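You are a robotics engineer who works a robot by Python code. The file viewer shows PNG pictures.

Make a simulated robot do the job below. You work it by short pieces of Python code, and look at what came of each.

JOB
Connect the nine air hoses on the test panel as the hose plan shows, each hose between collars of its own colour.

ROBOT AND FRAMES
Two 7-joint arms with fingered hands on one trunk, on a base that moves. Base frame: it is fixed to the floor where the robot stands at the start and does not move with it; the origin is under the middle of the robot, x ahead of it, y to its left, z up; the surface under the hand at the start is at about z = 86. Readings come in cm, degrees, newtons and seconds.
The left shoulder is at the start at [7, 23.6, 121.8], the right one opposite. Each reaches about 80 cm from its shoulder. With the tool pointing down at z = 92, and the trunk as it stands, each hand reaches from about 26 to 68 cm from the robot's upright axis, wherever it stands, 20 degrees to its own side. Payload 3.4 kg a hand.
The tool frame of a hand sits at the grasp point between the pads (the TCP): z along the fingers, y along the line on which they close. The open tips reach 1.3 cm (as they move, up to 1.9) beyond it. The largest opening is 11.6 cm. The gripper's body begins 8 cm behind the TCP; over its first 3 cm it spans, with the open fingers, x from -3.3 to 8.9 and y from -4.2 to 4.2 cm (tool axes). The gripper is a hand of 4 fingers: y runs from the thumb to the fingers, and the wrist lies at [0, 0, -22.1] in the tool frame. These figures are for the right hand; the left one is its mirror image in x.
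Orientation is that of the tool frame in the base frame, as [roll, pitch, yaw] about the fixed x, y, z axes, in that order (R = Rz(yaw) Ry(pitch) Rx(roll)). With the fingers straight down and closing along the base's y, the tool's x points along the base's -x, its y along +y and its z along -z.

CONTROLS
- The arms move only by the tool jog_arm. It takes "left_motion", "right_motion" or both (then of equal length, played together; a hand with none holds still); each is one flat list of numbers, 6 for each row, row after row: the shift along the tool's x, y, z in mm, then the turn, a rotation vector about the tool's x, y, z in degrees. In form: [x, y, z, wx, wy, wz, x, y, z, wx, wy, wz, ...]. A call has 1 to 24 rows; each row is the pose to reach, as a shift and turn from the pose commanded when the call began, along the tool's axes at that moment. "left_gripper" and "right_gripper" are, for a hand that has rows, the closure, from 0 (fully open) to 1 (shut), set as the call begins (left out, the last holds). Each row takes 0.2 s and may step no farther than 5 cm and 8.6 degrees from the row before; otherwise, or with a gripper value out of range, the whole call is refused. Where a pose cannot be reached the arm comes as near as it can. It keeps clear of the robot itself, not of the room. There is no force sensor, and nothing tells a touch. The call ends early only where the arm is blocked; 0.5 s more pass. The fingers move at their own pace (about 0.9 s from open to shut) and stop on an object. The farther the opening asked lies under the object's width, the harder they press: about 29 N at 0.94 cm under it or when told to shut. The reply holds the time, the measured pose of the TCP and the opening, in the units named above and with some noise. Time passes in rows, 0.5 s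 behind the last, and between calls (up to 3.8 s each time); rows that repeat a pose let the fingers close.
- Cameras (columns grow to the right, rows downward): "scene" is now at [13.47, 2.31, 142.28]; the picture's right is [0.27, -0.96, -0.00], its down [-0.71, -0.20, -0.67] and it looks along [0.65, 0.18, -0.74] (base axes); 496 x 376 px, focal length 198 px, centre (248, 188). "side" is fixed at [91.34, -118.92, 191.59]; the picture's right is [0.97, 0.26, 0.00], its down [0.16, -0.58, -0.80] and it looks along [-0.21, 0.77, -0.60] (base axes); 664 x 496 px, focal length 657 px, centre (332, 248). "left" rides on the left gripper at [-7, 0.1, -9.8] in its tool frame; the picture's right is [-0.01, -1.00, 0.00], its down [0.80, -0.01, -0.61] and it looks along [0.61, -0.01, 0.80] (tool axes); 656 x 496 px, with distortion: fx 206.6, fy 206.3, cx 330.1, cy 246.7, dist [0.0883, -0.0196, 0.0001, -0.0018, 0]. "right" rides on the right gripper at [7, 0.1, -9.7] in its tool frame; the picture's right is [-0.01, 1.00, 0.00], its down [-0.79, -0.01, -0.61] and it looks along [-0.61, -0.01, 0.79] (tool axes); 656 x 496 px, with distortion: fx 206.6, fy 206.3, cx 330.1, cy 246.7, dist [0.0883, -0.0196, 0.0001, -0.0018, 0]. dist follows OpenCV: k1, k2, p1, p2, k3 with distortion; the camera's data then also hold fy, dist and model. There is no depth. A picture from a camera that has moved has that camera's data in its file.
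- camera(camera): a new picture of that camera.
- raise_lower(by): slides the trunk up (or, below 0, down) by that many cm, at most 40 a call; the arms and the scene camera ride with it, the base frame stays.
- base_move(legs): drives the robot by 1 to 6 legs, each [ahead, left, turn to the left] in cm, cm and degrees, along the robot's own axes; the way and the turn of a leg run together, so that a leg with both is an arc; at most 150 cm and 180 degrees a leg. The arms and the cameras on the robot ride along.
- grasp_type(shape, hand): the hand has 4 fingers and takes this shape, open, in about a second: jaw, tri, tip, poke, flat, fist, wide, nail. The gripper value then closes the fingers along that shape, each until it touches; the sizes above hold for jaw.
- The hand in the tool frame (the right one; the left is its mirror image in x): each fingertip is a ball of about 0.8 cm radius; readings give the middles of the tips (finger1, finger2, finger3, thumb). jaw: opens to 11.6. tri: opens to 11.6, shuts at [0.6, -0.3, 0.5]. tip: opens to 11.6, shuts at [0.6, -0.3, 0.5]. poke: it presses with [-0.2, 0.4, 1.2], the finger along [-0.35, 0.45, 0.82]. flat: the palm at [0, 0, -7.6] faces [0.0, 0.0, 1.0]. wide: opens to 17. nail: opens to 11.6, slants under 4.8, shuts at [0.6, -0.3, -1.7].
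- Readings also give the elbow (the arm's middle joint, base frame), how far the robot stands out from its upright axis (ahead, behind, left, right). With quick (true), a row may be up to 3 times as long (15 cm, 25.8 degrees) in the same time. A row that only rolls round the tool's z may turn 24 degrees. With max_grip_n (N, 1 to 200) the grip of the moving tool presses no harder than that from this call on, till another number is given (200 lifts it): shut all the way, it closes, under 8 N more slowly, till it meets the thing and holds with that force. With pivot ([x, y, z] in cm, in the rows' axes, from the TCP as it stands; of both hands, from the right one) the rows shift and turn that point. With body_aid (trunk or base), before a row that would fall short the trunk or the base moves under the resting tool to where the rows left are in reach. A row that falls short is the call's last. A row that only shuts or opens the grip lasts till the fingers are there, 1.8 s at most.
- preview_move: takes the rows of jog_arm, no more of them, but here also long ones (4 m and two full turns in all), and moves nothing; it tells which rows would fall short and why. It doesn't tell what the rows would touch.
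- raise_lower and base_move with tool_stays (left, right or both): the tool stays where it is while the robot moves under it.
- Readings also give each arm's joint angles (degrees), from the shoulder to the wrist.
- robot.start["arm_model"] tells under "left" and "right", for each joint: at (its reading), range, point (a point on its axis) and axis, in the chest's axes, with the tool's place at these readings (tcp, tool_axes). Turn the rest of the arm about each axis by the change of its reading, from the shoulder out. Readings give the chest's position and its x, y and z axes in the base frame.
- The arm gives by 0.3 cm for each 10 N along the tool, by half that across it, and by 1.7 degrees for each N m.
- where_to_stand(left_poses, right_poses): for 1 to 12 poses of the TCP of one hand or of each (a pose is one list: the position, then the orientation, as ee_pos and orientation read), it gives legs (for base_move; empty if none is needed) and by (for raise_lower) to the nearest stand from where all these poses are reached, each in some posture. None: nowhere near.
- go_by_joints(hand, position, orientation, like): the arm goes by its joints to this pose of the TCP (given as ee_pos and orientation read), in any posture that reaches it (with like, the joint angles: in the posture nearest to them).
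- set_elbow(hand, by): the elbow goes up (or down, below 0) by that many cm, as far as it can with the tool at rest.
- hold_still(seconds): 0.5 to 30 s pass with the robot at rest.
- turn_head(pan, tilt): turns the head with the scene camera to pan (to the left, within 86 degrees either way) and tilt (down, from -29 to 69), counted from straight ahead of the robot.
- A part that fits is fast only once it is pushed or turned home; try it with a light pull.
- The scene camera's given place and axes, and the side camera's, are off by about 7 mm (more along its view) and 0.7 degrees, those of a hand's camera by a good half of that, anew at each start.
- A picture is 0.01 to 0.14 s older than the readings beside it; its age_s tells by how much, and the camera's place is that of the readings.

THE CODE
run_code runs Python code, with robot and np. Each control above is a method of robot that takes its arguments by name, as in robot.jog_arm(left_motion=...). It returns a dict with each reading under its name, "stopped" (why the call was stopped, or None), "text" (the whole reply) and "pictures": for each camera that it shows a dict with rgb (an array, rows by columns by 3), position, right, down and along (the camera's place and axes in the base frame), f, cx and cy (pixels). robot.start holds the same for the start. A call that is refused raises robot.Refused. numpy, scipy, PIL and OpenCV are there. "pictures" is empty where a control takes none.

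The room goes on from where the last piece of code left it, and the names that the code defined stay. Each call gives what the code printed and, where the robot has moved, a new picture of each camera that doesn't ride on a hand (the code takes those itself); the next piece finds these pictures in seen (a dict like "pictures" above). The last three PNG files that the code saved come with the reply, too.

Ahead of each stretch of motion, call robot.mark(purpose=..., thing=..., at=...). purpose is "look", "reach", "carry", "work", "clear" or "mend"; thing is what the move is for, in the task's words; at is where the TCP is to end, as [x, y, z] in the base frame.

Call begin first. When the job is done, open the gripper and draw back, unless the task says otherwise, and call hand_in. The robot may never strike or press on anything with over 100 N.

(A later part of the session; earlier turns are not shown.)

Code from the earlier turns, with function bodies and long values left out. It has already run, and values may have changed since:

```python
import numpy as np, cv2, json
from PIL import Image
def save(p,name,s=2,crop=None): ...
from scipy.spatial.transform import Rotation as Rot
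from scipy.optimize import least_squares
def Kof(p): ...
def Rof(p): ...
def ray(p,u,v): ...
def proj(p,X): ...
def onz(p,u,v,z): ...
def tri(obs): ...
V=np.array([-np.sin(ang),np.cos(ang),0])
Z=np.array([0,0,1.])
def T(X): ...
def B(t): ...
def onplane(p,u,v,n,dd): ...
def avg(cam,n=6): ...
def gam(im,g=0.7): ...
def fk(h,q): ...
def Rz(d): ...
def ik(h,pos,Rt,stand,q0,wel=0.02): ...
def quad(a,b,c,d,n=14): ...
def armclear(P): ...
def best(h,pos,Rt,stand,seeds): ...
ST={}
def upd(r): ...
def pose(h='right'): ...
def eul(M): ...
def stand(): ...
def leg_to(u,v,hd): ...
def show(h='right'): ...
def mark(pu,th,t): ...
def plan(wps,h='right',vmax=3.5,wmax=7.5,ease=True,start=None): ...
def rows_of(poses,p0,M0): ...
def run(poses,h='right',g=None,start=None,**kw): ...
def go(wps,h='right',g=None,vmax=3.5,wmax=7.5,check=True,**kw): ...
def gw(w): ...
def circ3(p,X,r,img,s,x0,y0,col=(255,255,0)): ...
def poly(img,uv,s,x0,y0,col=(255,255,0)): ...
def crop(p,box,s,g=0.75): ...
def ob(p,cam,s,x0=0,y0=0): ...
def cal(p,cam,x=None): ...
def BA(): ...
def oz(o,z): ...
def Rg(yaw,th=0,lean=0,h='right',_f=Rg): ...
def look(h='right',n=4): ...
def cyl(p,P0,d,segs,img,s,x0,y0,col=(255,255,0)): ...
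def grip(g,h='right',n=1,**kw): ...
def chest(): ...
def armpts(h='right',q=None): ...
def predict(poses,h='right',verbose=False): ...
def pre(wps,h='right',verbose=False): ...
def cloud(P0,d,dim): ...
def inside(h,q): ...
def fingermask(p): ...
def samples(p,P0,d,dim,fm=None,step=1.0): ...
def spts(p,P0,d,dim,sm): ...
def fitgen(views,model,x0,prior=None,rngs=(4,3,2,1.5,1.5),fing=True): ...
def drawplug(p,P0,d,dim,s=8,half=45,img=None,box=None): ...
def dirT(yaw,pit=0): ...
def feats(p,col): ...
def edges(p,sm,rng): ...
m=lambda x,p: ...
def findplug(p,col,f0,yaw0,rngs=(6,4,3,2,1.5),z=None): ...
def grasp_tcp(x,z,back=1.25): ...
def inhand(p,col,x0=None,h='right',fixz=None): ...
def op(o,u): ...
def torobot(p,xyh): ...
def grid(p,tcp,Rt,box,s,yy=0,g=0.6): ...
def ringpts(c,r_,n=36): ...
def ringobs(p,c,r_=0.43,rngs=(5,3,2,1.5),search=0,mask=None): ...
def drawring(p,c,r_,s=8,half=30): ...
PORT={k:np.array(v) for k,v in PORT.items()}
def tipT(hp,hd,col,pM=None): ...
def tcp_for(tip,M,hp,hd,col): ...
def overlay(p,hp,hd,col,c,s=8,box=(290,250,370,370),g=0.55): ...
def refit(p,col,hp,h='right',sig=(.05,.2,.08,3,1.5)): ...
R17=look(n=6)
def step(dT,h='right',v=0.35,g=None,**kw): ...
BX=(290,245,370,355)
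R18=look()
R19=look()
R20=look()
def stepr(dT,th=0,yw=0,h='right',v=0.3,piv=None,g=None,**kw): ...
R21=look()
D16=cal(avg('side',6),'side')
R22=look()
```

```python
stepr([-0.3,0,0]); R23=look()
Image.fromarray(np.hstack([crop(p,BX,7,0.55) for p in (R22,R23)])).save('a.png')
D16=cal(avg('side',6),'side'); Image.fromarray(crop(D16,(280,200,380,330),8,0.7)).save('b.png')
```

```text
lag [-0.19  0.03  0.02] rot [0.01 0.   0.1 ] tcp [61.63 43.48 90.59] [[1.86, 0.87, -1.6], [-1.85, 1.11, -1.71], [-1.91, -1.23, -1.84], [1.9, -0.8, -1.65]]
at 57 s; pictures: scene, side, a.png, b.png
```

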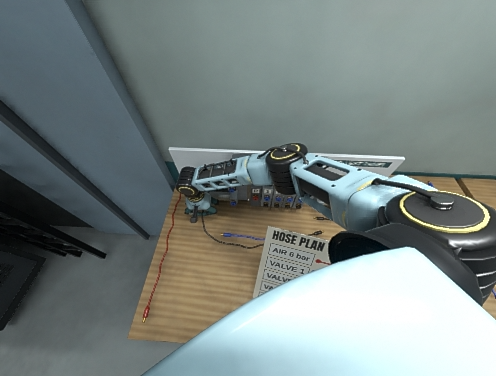

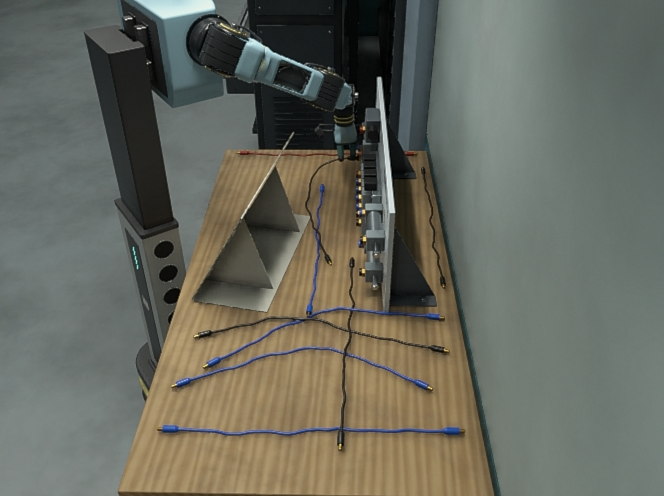

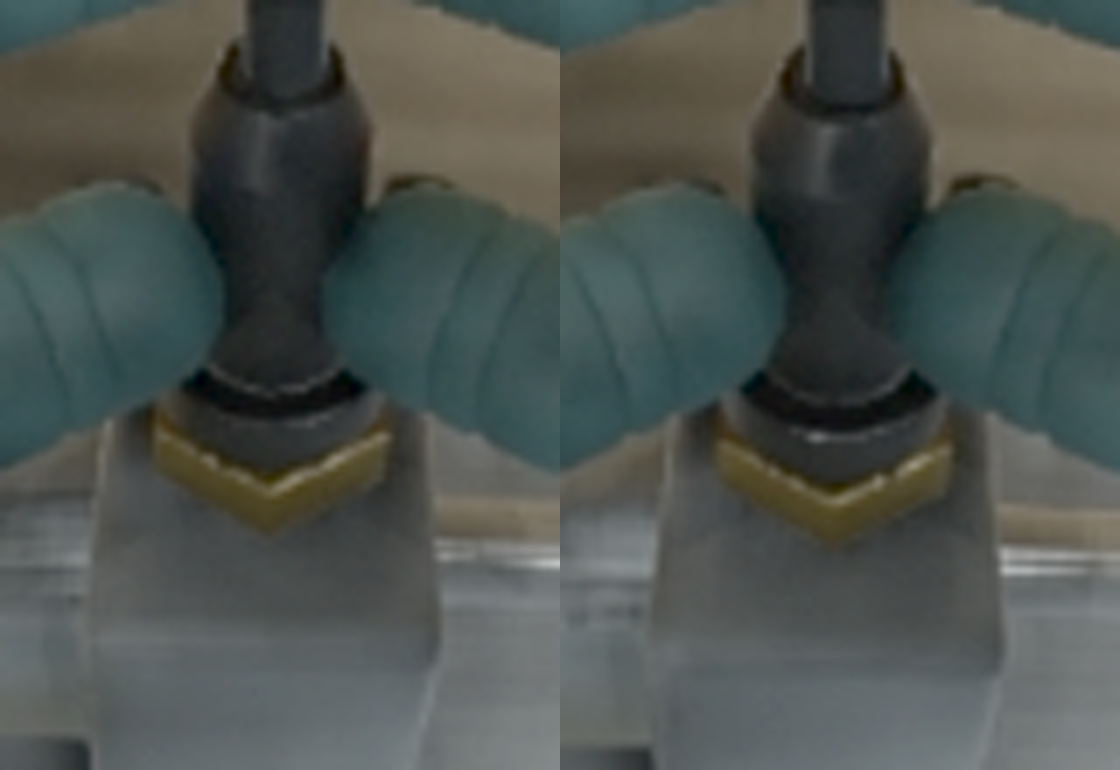

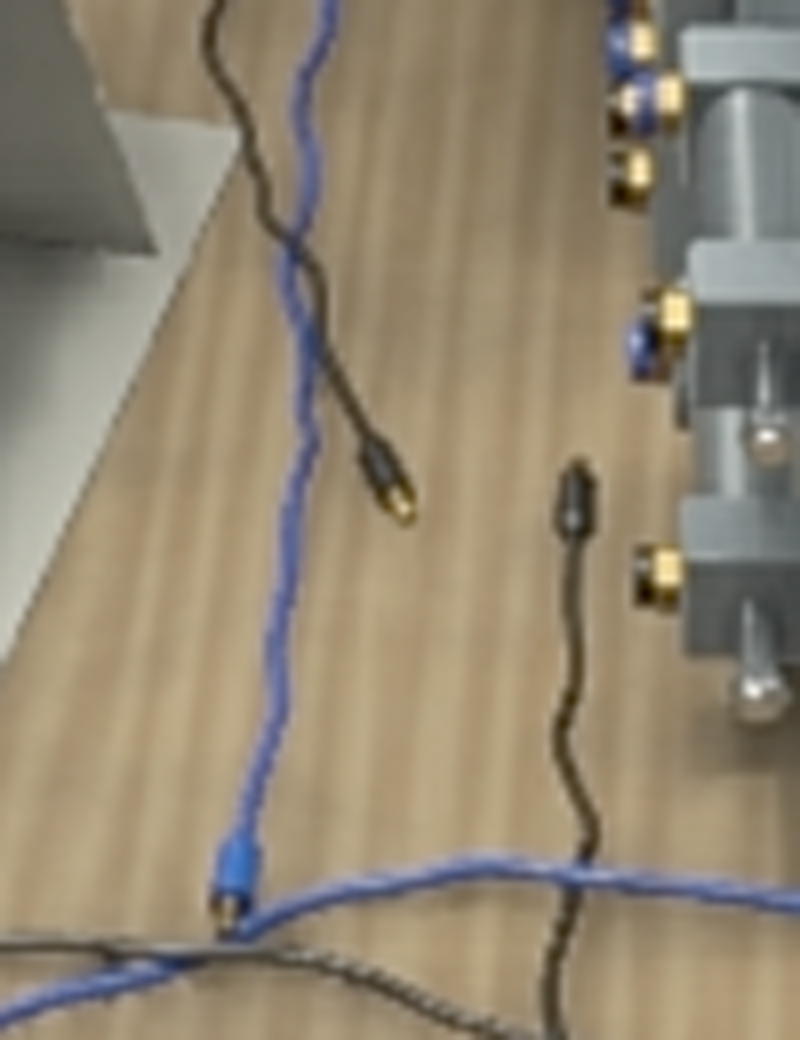

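```python
def sideplug(p,tip,rear,z=86.66):
    a_,b_=T(onz(p,*tip,z)),T(onz(p,*rear,z)); d=(a_-b_)[:2]; d/=np.linalg.norm(d); return np.r_[(a_[:2]+b_[:2])/2+d*0.9,np.degrees(np.arctan2(d[1],d[0]))]
px=lambda x_,y_,s,x0,y0:(x0+x_/s-.5,y0+y_/s-.5)
x=sideplug(D16,px(408,525,8,280,200),px(368,437,8,280,200)); print(x)
mark('clear','black hose',[58,43,95])
grip(gw(2.4),max_grip_n=5)
p=T(pose()[0])
r=go([(p+[-1.5,0,2.5],pose()[1]),(p+[-3.5,-1,4],Rg(0,2))],vmax=2); R24=look()
mark('reach','black hose, other end',grasp_tcp(x,85.1))
wps=[([56,30,98],Rg(-20)),([55.5,10,97],Rg(x[2])),(grasp_tcp(x,90.5),Rg(x[2]))]
w=pre(wps); print(w)
if w[0].min()>2:
    r=go(wps); show(); print(armclear(armpts()))
    R25=look(); save(R25,'right.png',2)
Image.fromarray(crop(R24,(270,230,400,360),6,0.6)).save('a.png')
```

```text
[ 56.67  -2.54 -73.44]
(array([6.46, 6.13]), array([  46.,   91., -105.,  116.,   54.,  -39.,   61.]), np.float64(0.0))
t 63.1 right tcp(T) [55.81  0.42 90.66] w 2.36 q [  42.   91. -101.  116.   54.  -39.   61.] el [ 50. -16. 137.] stand [ 14.3  21.2  34.6 139.5]
(np.float64(7.614028928072403), np.float64(8.637959095968602))
at 63 s; pictures: scene, side, right.png, a.png
```

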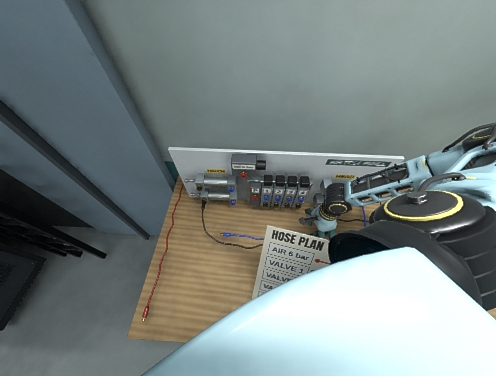

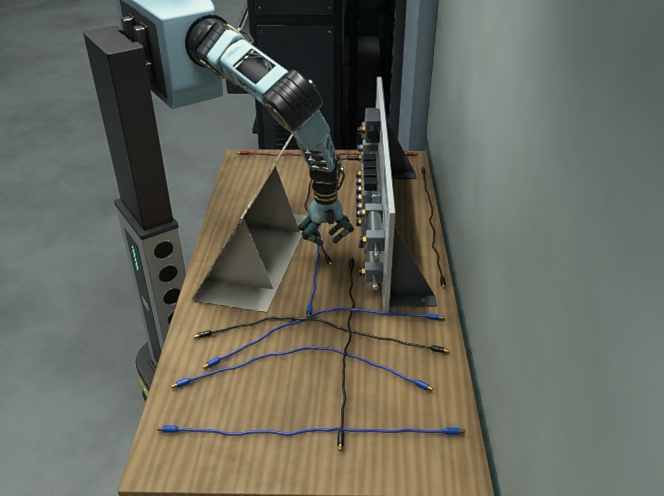

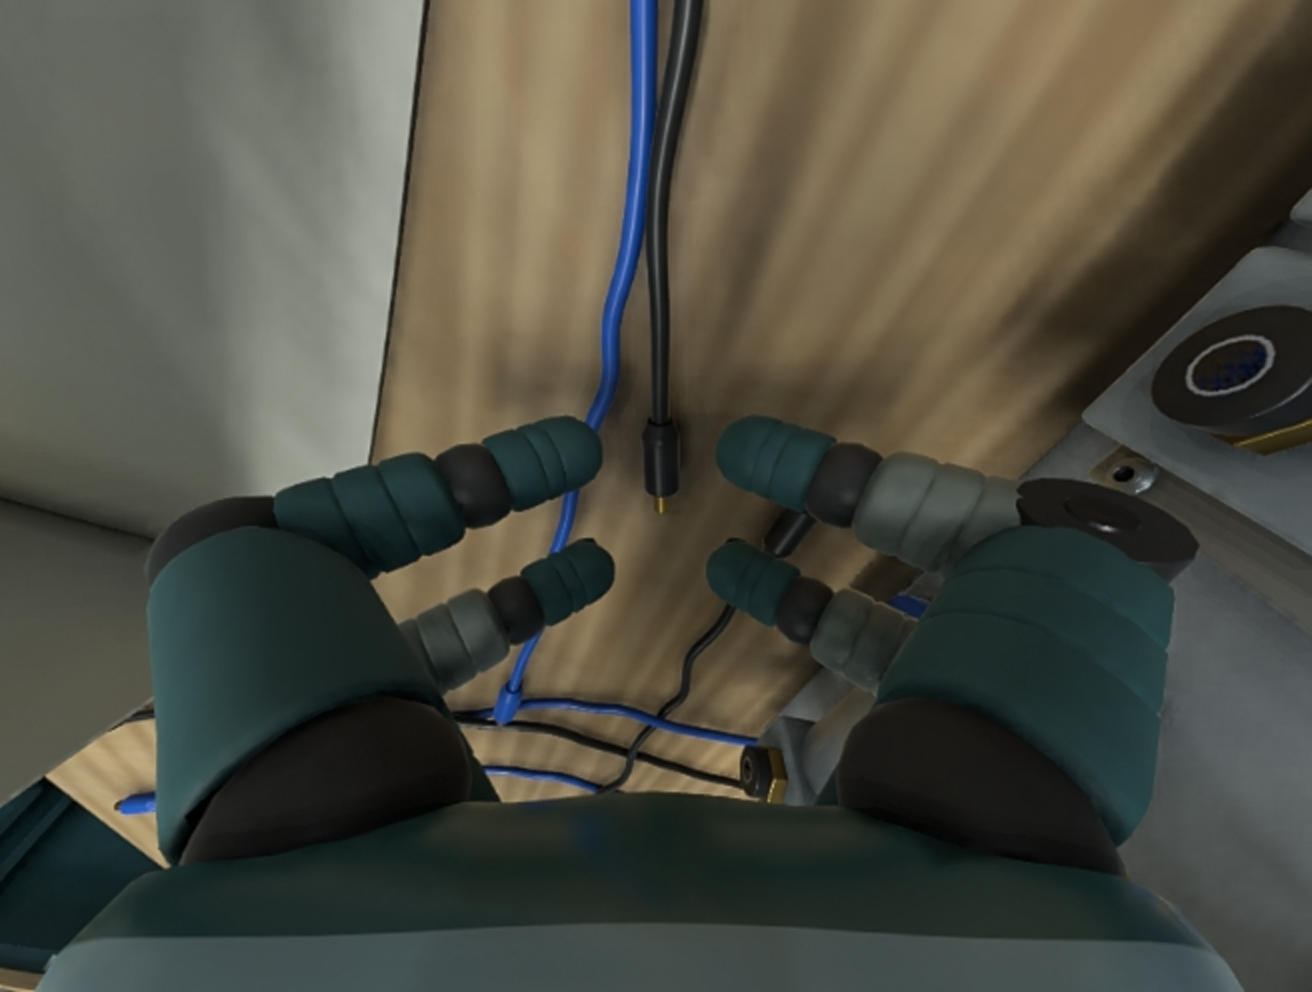

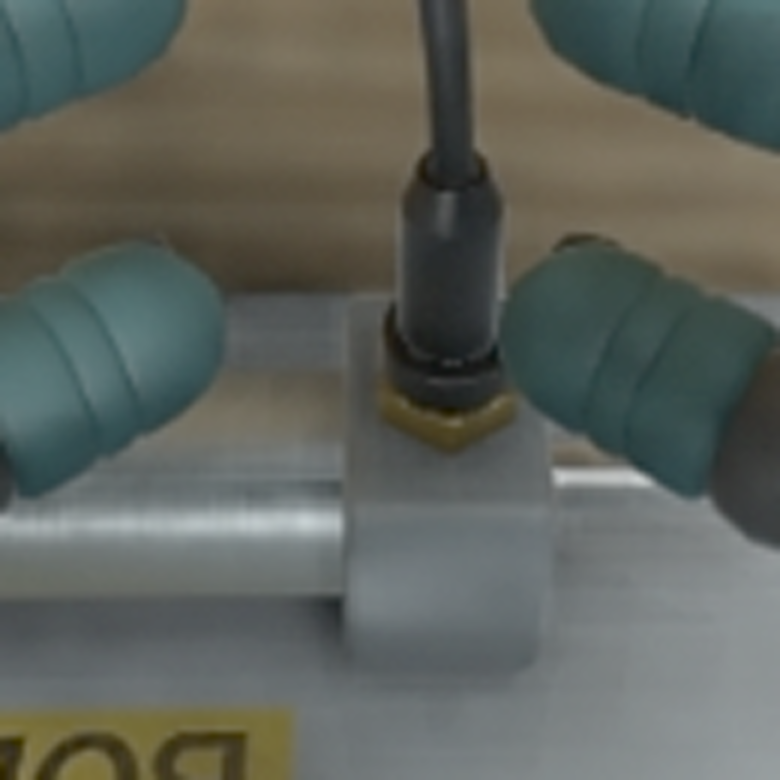

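```python
x,im=findplug(R25,'black',x,x[2])
def landing(p,tcp,M,w,s=5,box=(240,110,420,290)):
    im=crop(p,box,s)
    for xx in(-1.9,1.9):
        for yy in(-1,1): circ3(p,B(tcp)+M@np.array([xx,yy*(w/2+0.8),-1.7]),0.8,im,s,box[0],box[1])
    return im
y=x[2]; lead=x[:2]-1.45*np.array([np.cos(np.radians(y)),np.sin(np.radians(y))])
y2=y-6; tc=np.r_[lead-1.9*np.array([np.cos(np.radians(y2)),np.sin(np.radians(y2))]),85.1]
Image.fromarray(np.hstack([landing(R25,grasp_tcp(x,85.1,1.45),Rg(y),1.9),landing(R25,tc,Rg(y2),1.8)])).save('a.png')
```

```text
plug [ 56.93  -2.7  -72.13] rms 0.34
at 63 s; pictures: a.png
```

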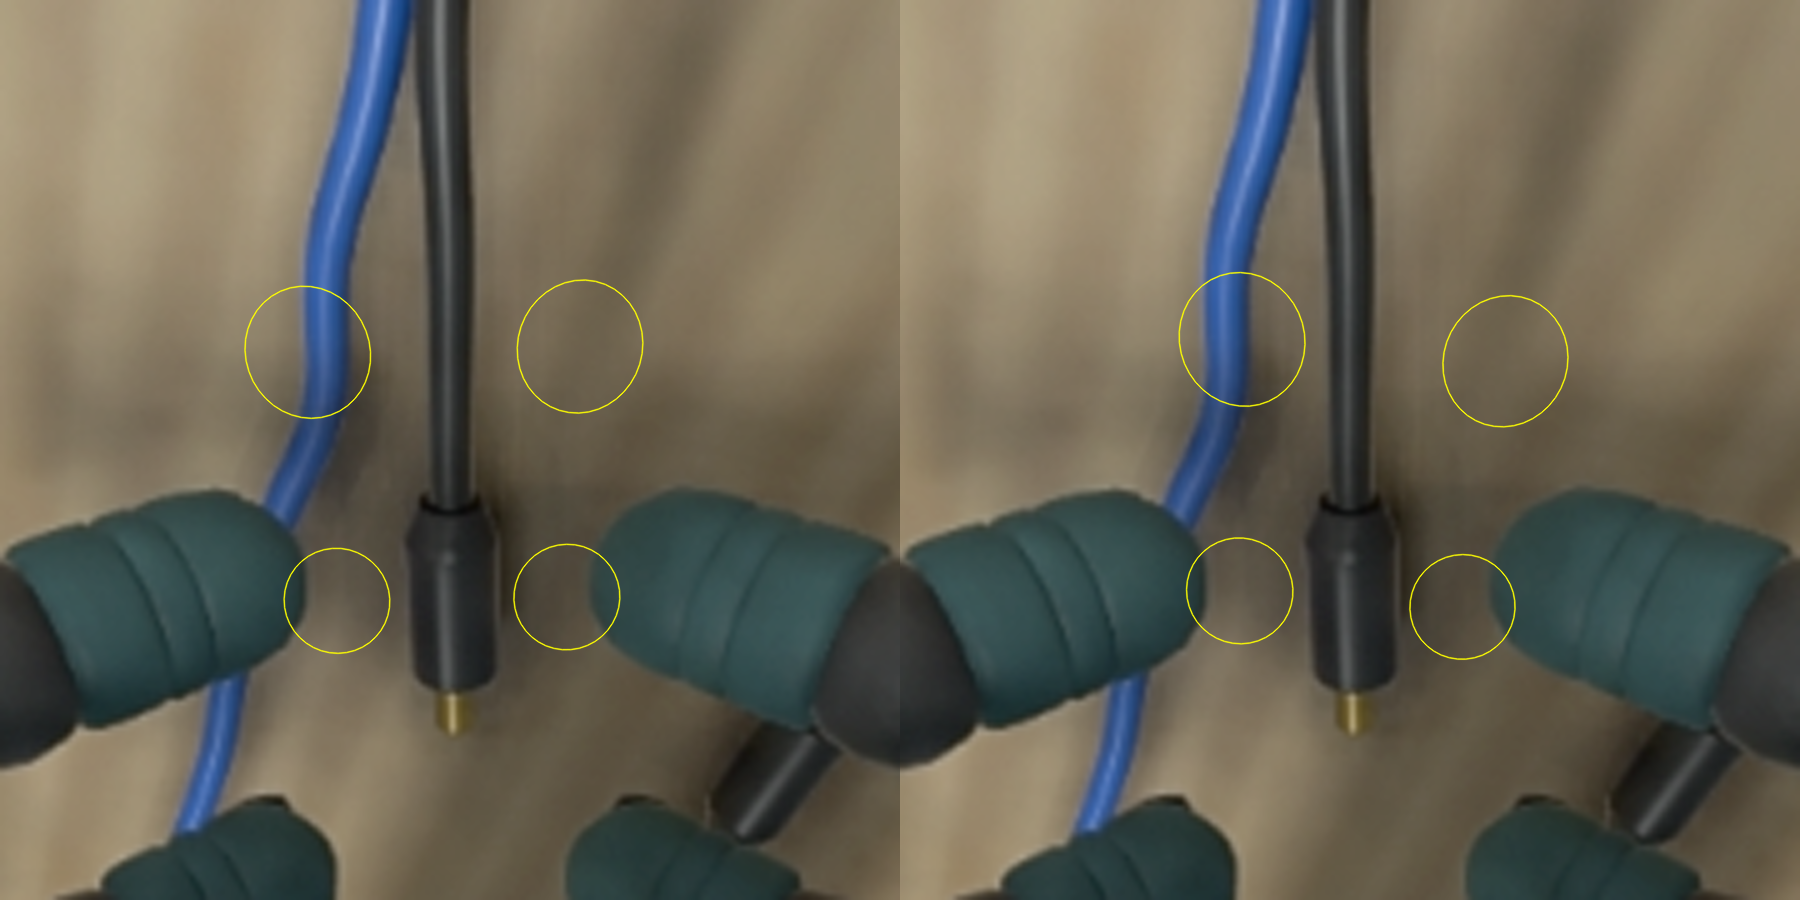

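```python
def dv(y): return np.array([np.cos(np.radians(y)),np.sin(np.radians(y))])
y2=y-10; tc=np.r_[lead-1.9*dv(y2),85.1]
print(pre([(tc,Rg(y2))]))
r=go([(tc+[0,0,2],Rg(y2)),(tc,Rg(y2))],g=gw(1.8),vmax=1.3); show(); print(ST['right_fingertips'])
R26=look()
y3=y-4; r=go([(np.r_[lead-1.9*dv(y3),85.1],Rg(y3))],wmax=3,check=False)
grip(1.0,max_grip_n=5); print(ST['right_fingertips'])
R27=look()
mark('carry','black hose, other end',[60.5,6.8,91.2])
p=T(pose()[0]); r=go([(p+[0,0,4],pose()[1])],vmax=1.0,check=False); show(); print(ST['right_fingertips'])
R28=look(); h1,d1,i1=inhand(R28,'black',[-3.35,0,-1.45,0,0])
Image.fromarray(np.hstack([crop(p,(270,170,390,330),4) for p in (R26,R27,R28)])).save('a.png'); Image.fromarray(i1).save('b.png')
```

```text
(array([7.48, 5.4 ]), array([  38.,   81., -103.,  104.,   51.,  -34.,   73.]), np.float64(0.0))
t 64.9 right tcp(T) [56.07  0.52 85.35] w 1.81 q [  38.   81. -103.  104.   52.  -33.   72.] el [ 51. -14. 134.] stand [ 14.3  21.2  34.6 139.6]
[[1.93, 1.67, -1.73], [-1.91, 1.65, -1.76], [-1.88, -1.67, -1.63], [1.83, -1.59, -1.84]]
[[1.87, 0.42, -1.89], [-1.9, 1.32, -1.81], [-1.81, -1.25, -1.84], [1.81, -1.42, -1.93]]
t 72.0 right tcp(T) [56.08  0.92 88.93] w 0.9 q [  40.   88. -101.  113.   52.  -37.   65.] el [ 50. -15. 136.] stand [ 14.3  21.2  34.6 139.6]
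[[1.87, 0.42, -1.89], [-1.9, 1.32, -1.81], [-1.81, -1.25, -1.84], [1.92, -1.44, -1.8]]
inhand [-3.44  0.35 -1.62  7.15 -1.34] sd [0.06 0.01 0.04 0.21 0.6 ] rms 0.22
at 72 s; pictures: scene, side, a.png, b.png
```

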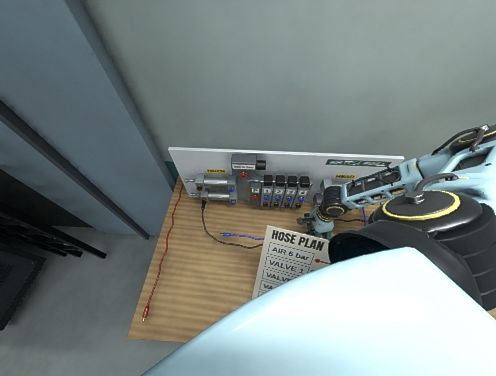

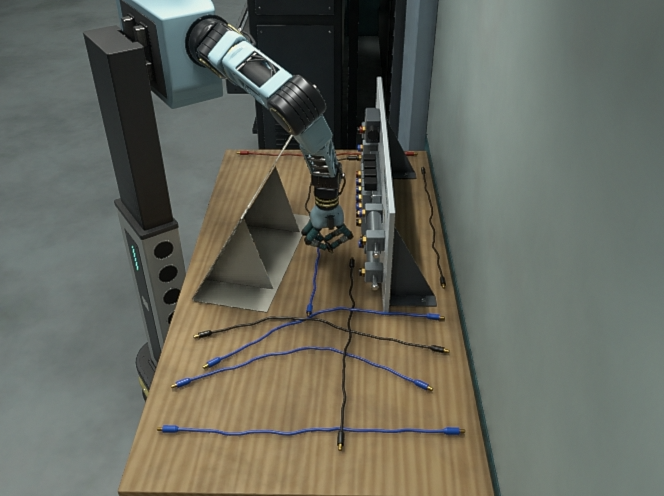

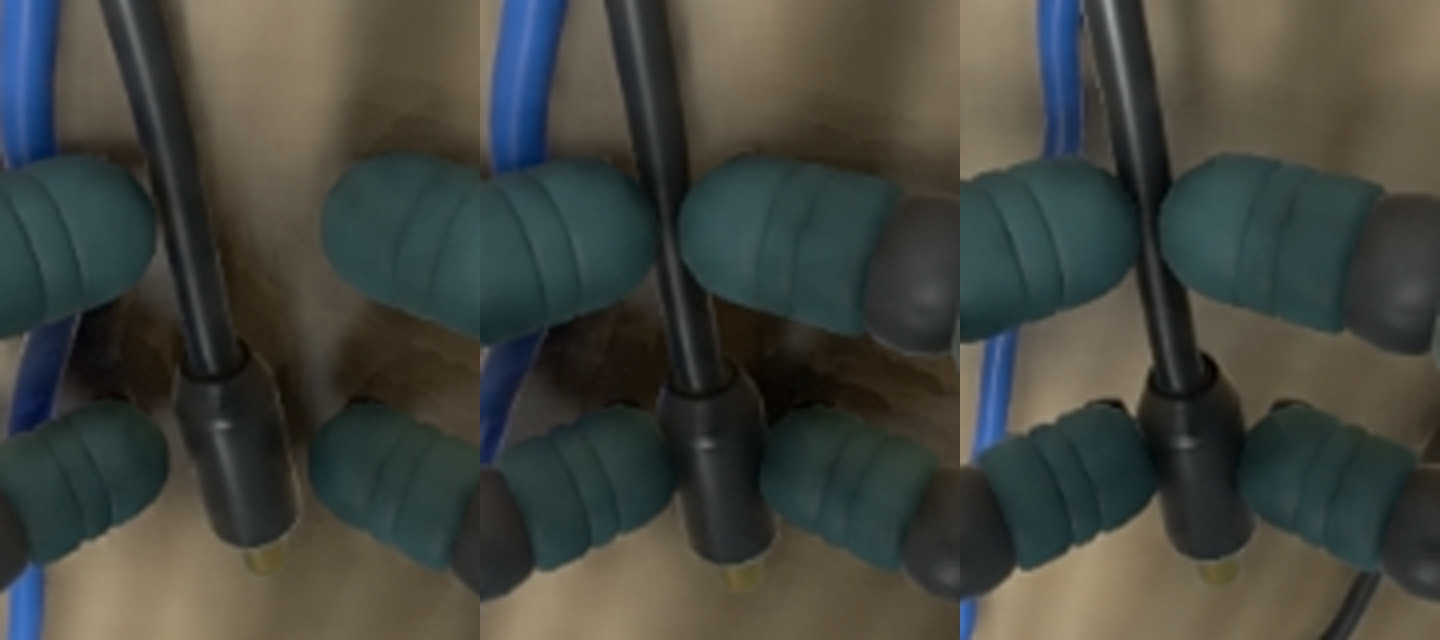

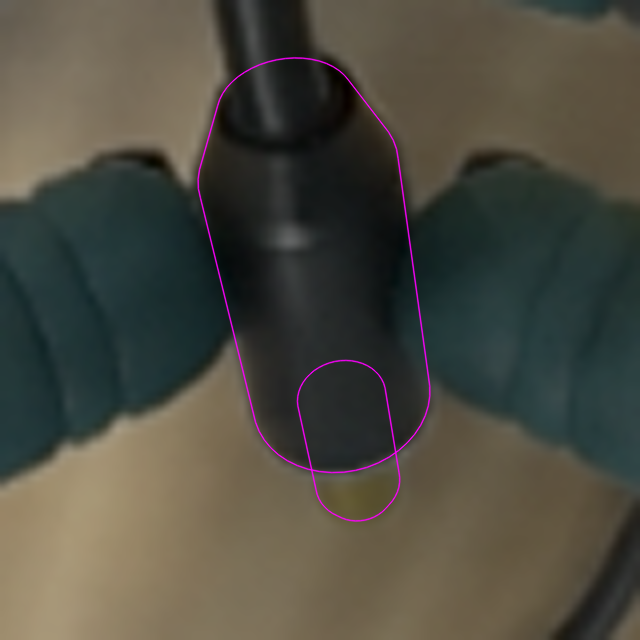

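```python
def Mins(hd,pitch=2.0,lean=0,h='right',yaw=-0.3):
    def f(x): d=T(Rg(x[0],x[1],lean,h)@hd); return [np.degrees(np.arctan2(d[1],d[0]))-yaw,np.degrees(np.arcsin(d[2]))-pitch]
    x=least_squares(f,[0.,0.]).x; print('hand yaw,tilt',x); return Rg(x[0],x[1],lean,h)
for k in('BOLTk','HATCHk'): PORT[k][0]=64.7
PORT['BOLTk'][1:]=[43.72,92.05]
H=dict(col='black',hp=h1,hd=d1,h='right')
def aim(port,du): return tcp_for(PORT[port]+[du,0,0],H['M'],H['hp'],H['hd'],H['col'])
def check(port,search=5,sig=(.02,.2,.02,3,.4),name='a.png'):
    h=H['h']; p=look(h,6); hp,hd=refit(p,H['col'],H['hp'],h,sig); H['hp'],H['hd']=hp,hd
    c,r_,uv,w=ringobs(p,PORT[port],0.44,rngs=(2,1.5,1.5),search=search); t=tipT(hp,hd,H['col'],pose(h)); H['c']=c; H['view']=p
    print('ring',c,'r',round(r_,3),'w',round(w,2),'tip',t,'tip-ring',t-c,'dir',T(pose(h)[1]@hd))
    Image.fromarray(overlay(p,hp,hd,H['col'],c,s=7,box=(280,245,380,365))).save(name)
H['M']=Mins(d1)
wps=[([55.8,3.5,91.3],Rg(-45)),(aim('V4k',-3.5),H['M']),(aim('V4k',-1.4),H['M'])]
w=pre(wps); print(w)
r=go(wps,vmax=2,wmax=6.5); show(); print(armclear(armpts()),ST['right_fingertips'])
check('V4k'); save(H['view'],'right.png',2)
```

```text
hand yaw,tilt [-7.45  3.36]
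(array([5.38, 7.38]), array([ 45.,  82., -99., 116.,  49., -48.,   4.]), np.float64(0.0))
t 75.3 right tcp(T) [57.94  6.83 90.92] w 0.89 q [  52.   82. -106.  117.   48.  -48.    6.] el [ 52. -14. 135.] stand [ 14.3  21.2  34.6 139.4]
(np.float64(7.113406118304027), np.float64(7.814550566919326)) [[1.87, 0.42, -1.89], [-1.9, 1.32, -1.81], [-1.81, -1.25, -1.84], [1.92, -1.44, -1.8]]
inhand [-3.42  0.25 -1.49  7.06 -2.89] rms 0.46
ring [63.9   6.9  92.76] r 0.454 w 1.0 tip [62.47  6.63 92.65] tip-ring [-1.43 -0.27 -0.11] dir [ 1.   -0.01  0.01]
at 75 s; pictures: scene, side, a.png, right.png
```

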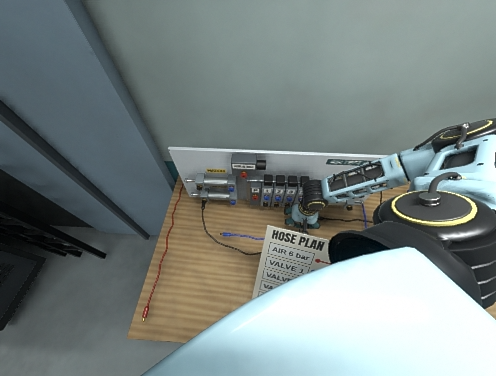

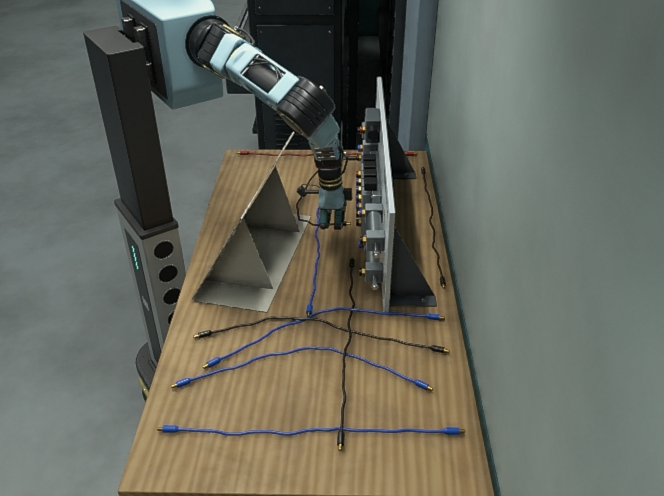

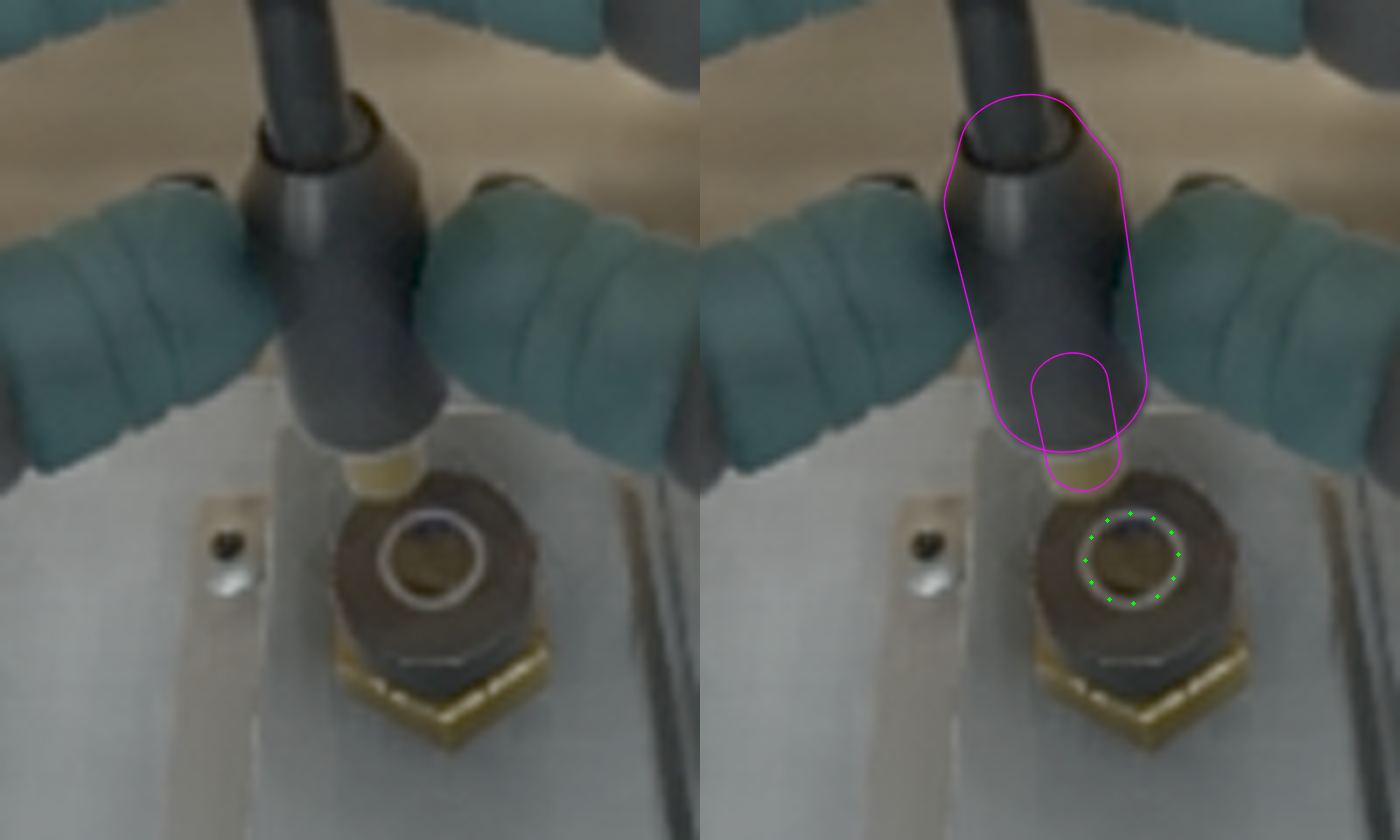

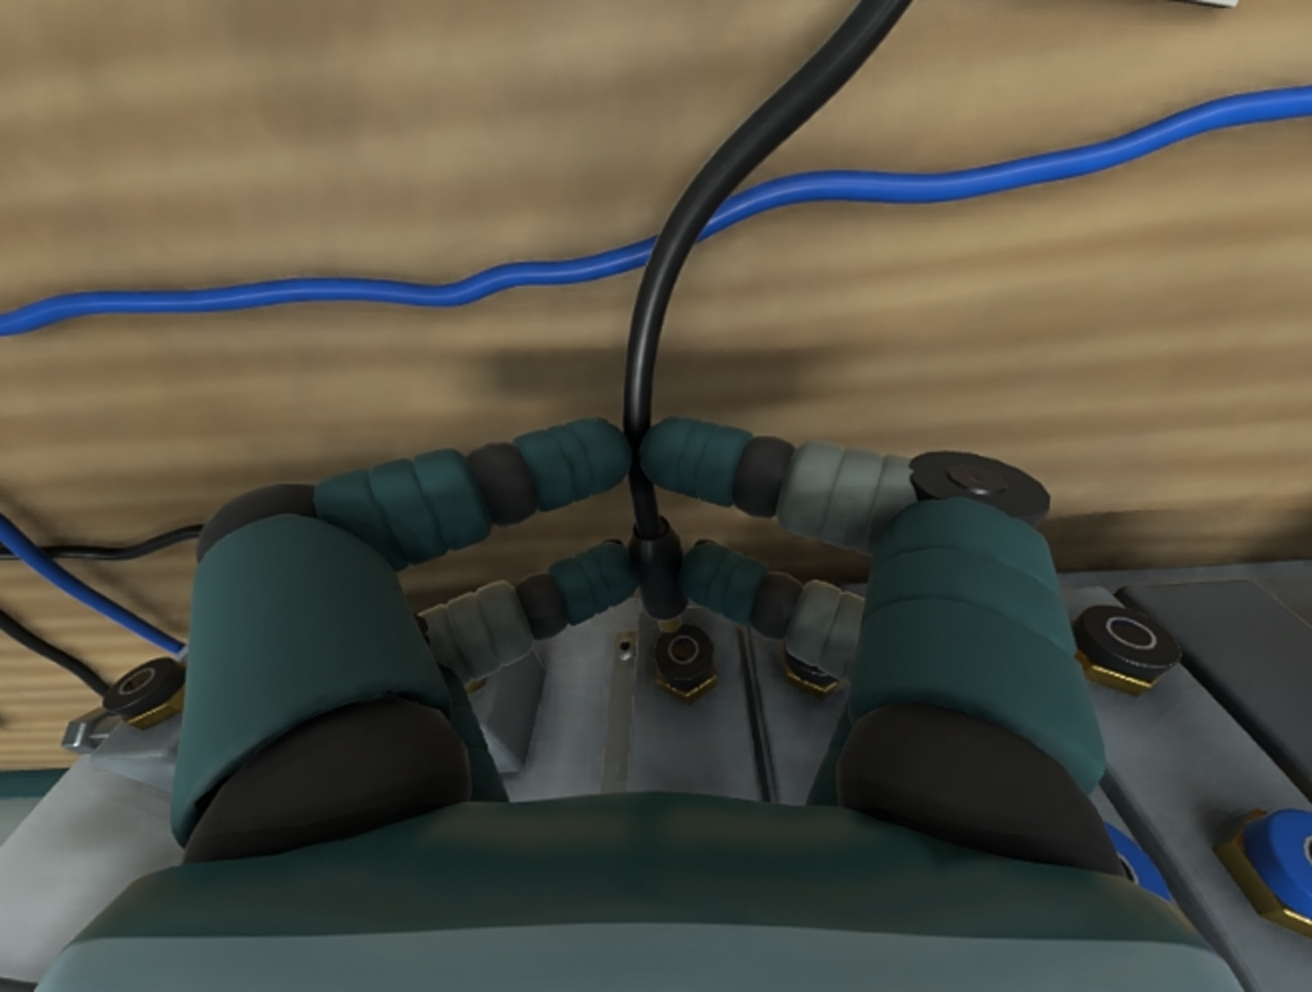

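```python
CMD={}
def seq(offs,h='right',g=None,th=0,yw=0,**kw):
    "rows through table-frame offsets from the present command; tilt/yaw about the plug front spread over the rows"
    p,M=pose(h); pv=p+M@H['hp'][:3]; ps=[]; n=len(offs)
    for i,o in enumerate(offs):
        f=(i+1)/n; Q=Rot.from_rotvec((-V*np.radians(th)+Z*np.radians(yw))*f).as_matrix(); ps.append((pv+Q@(p-pv)+B(o),Q@M))
    run(ps,h,g,**kw); lag=T(ps[-1][0]-pose(h)[0]); CMD['lag']=CMD.get('lag',0)+lag
    print('lag',lag,'sum',CMD['lag'],'rot',np.degrees(Rot.from_matrix(ps[-1][1].T@pose(h)[1]).as_rotvec()),'tcp',T(pose(h)[0]))
def enter(dz=0,dv_=0,depth=0.45):
    h=H['h']; e=H['c']-tipT(H['hp'],H['hd'],H['col'],pose(h))+[0,dv_,dz]; CMD['lag']=np.zeros(3); u_=e[0]
    seq([[u_*0.35,e[1],e[2]],[u_-0.45,e[1],e[2]],[u_-0.15,e[1],e[2]],[u_+0.15,e[1],e[2]],[u_+depth,e[1],e[2]]],h)
    H['v1']=look(h)
BX=(285,245,375,355)
def strip(ps,name='a.png',s=6): Image.fromarray(np.hstack([crop(p,BX,s,0.55) for p in ps])).save(name)
mark('work','black hose into valve 4 black collar',aim('V4k',1.2))
enter(dz=-0.05); strip([H['view'],H['v1']])
```

```text
lag [0.11 0.08 0.12] sum [0.11 0.08 0.12] rot [-0.13 -0.1  -0.4 ] tcp [59.71  7.02 90.86]
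at 77 s; pictures: scene, side, a.png
```

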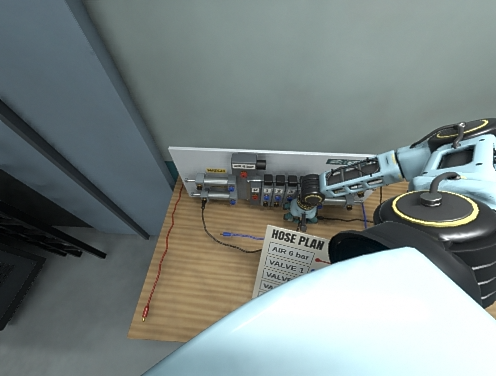

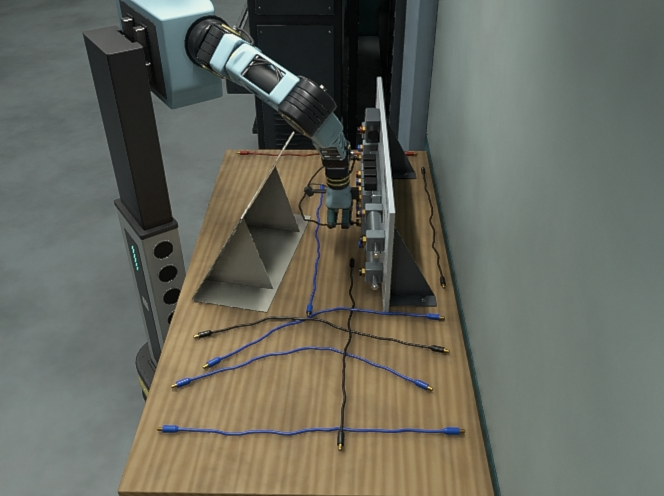

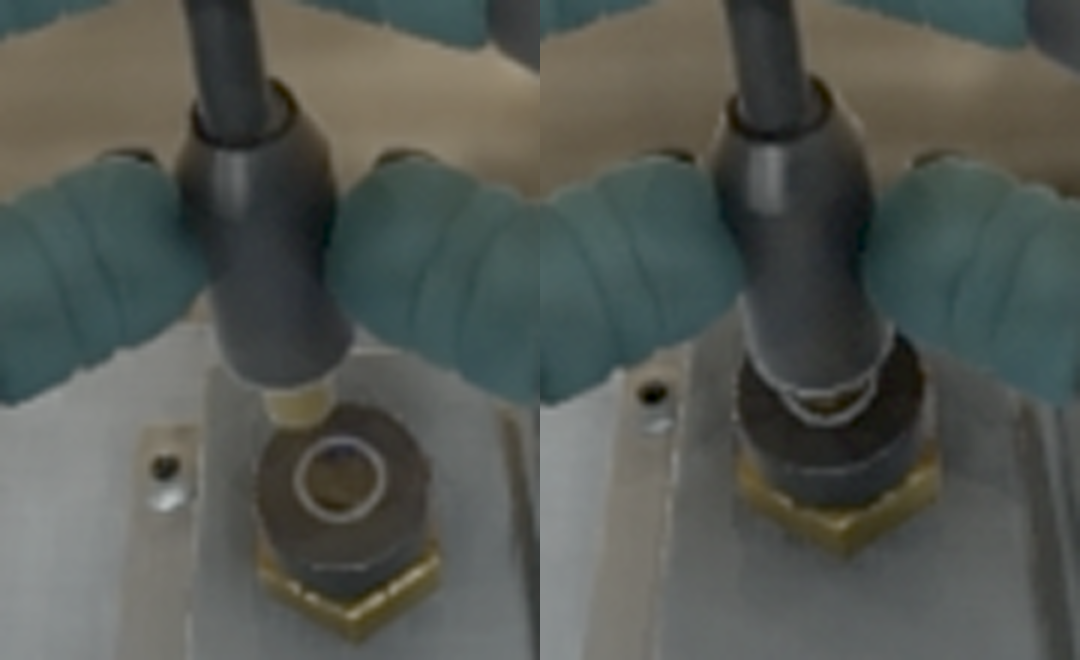

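```python
def press(d=1.15,th=1.0,yw=0,N=12):
    h=H['h']; seq([[d*f,0,0] for f in(0.1,0.35,0.6,0.85,1.0)],h,g=1.0,th=th,yw=yw,max_grip_n=N); H['v2']=look(h)
def pull(d=None):
    h=H['h']; d=max(CMD['lag'][0],0)+0.4 if d is None else d
    seq([[-d*f,0,0] for f in(0.3,0.7,1.0)],h,g=1.0,max_grip_n=4); H['v3']=look(h)
press(1.15,1.5,3); strip([H['v1'],H['v2']])
```

```text
lag [ 0.26 -0.13 -0.23] sum [ 0.38 -0.05 -0.11] rot [-0.52 -0.11  0.29] tcp [60.64  6.98 91.  ]
at 78 s; pictures: scene, side, a.png
```

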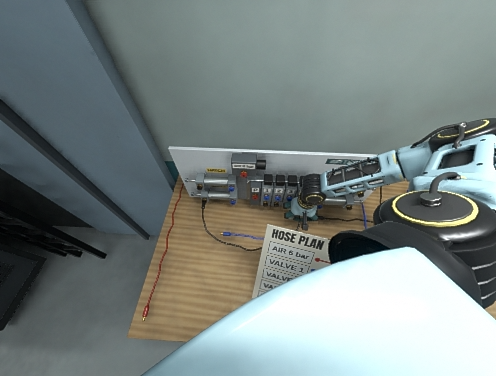

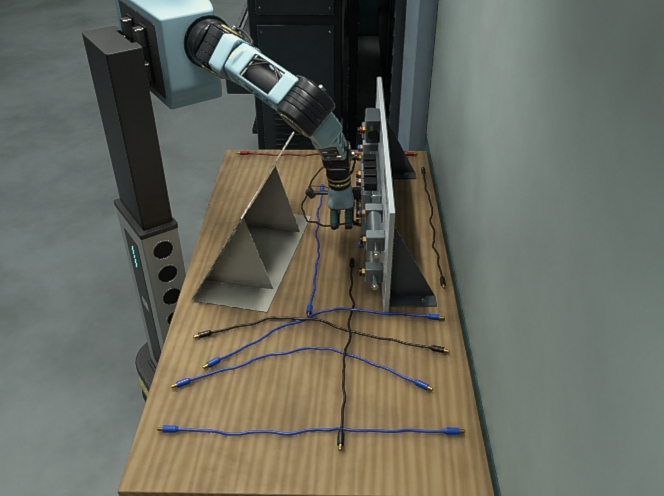

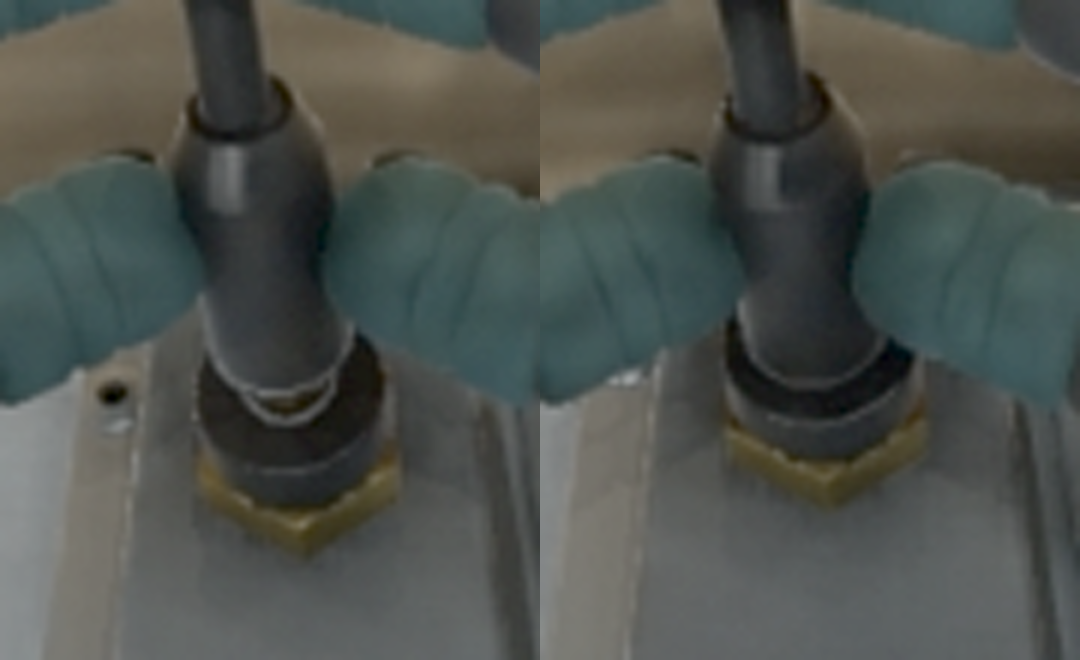

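```python
pull(); strip([H['v2'],H['v3']],s=8)
D16=cal(avg('side',6),'side'); Image.fromarray(crop(D16,(150,200,480,470),4,0.8)).save('b.png')
```

```text
lag [-0.64  0.05  0.01] sum [-0.26 -0.   -0.1 ] rot [ 0.21 -0.    0.1 ] tcp [60.51  6.93 90.99]
at 80 s; pictures: scene, side, a.png, b.png
```

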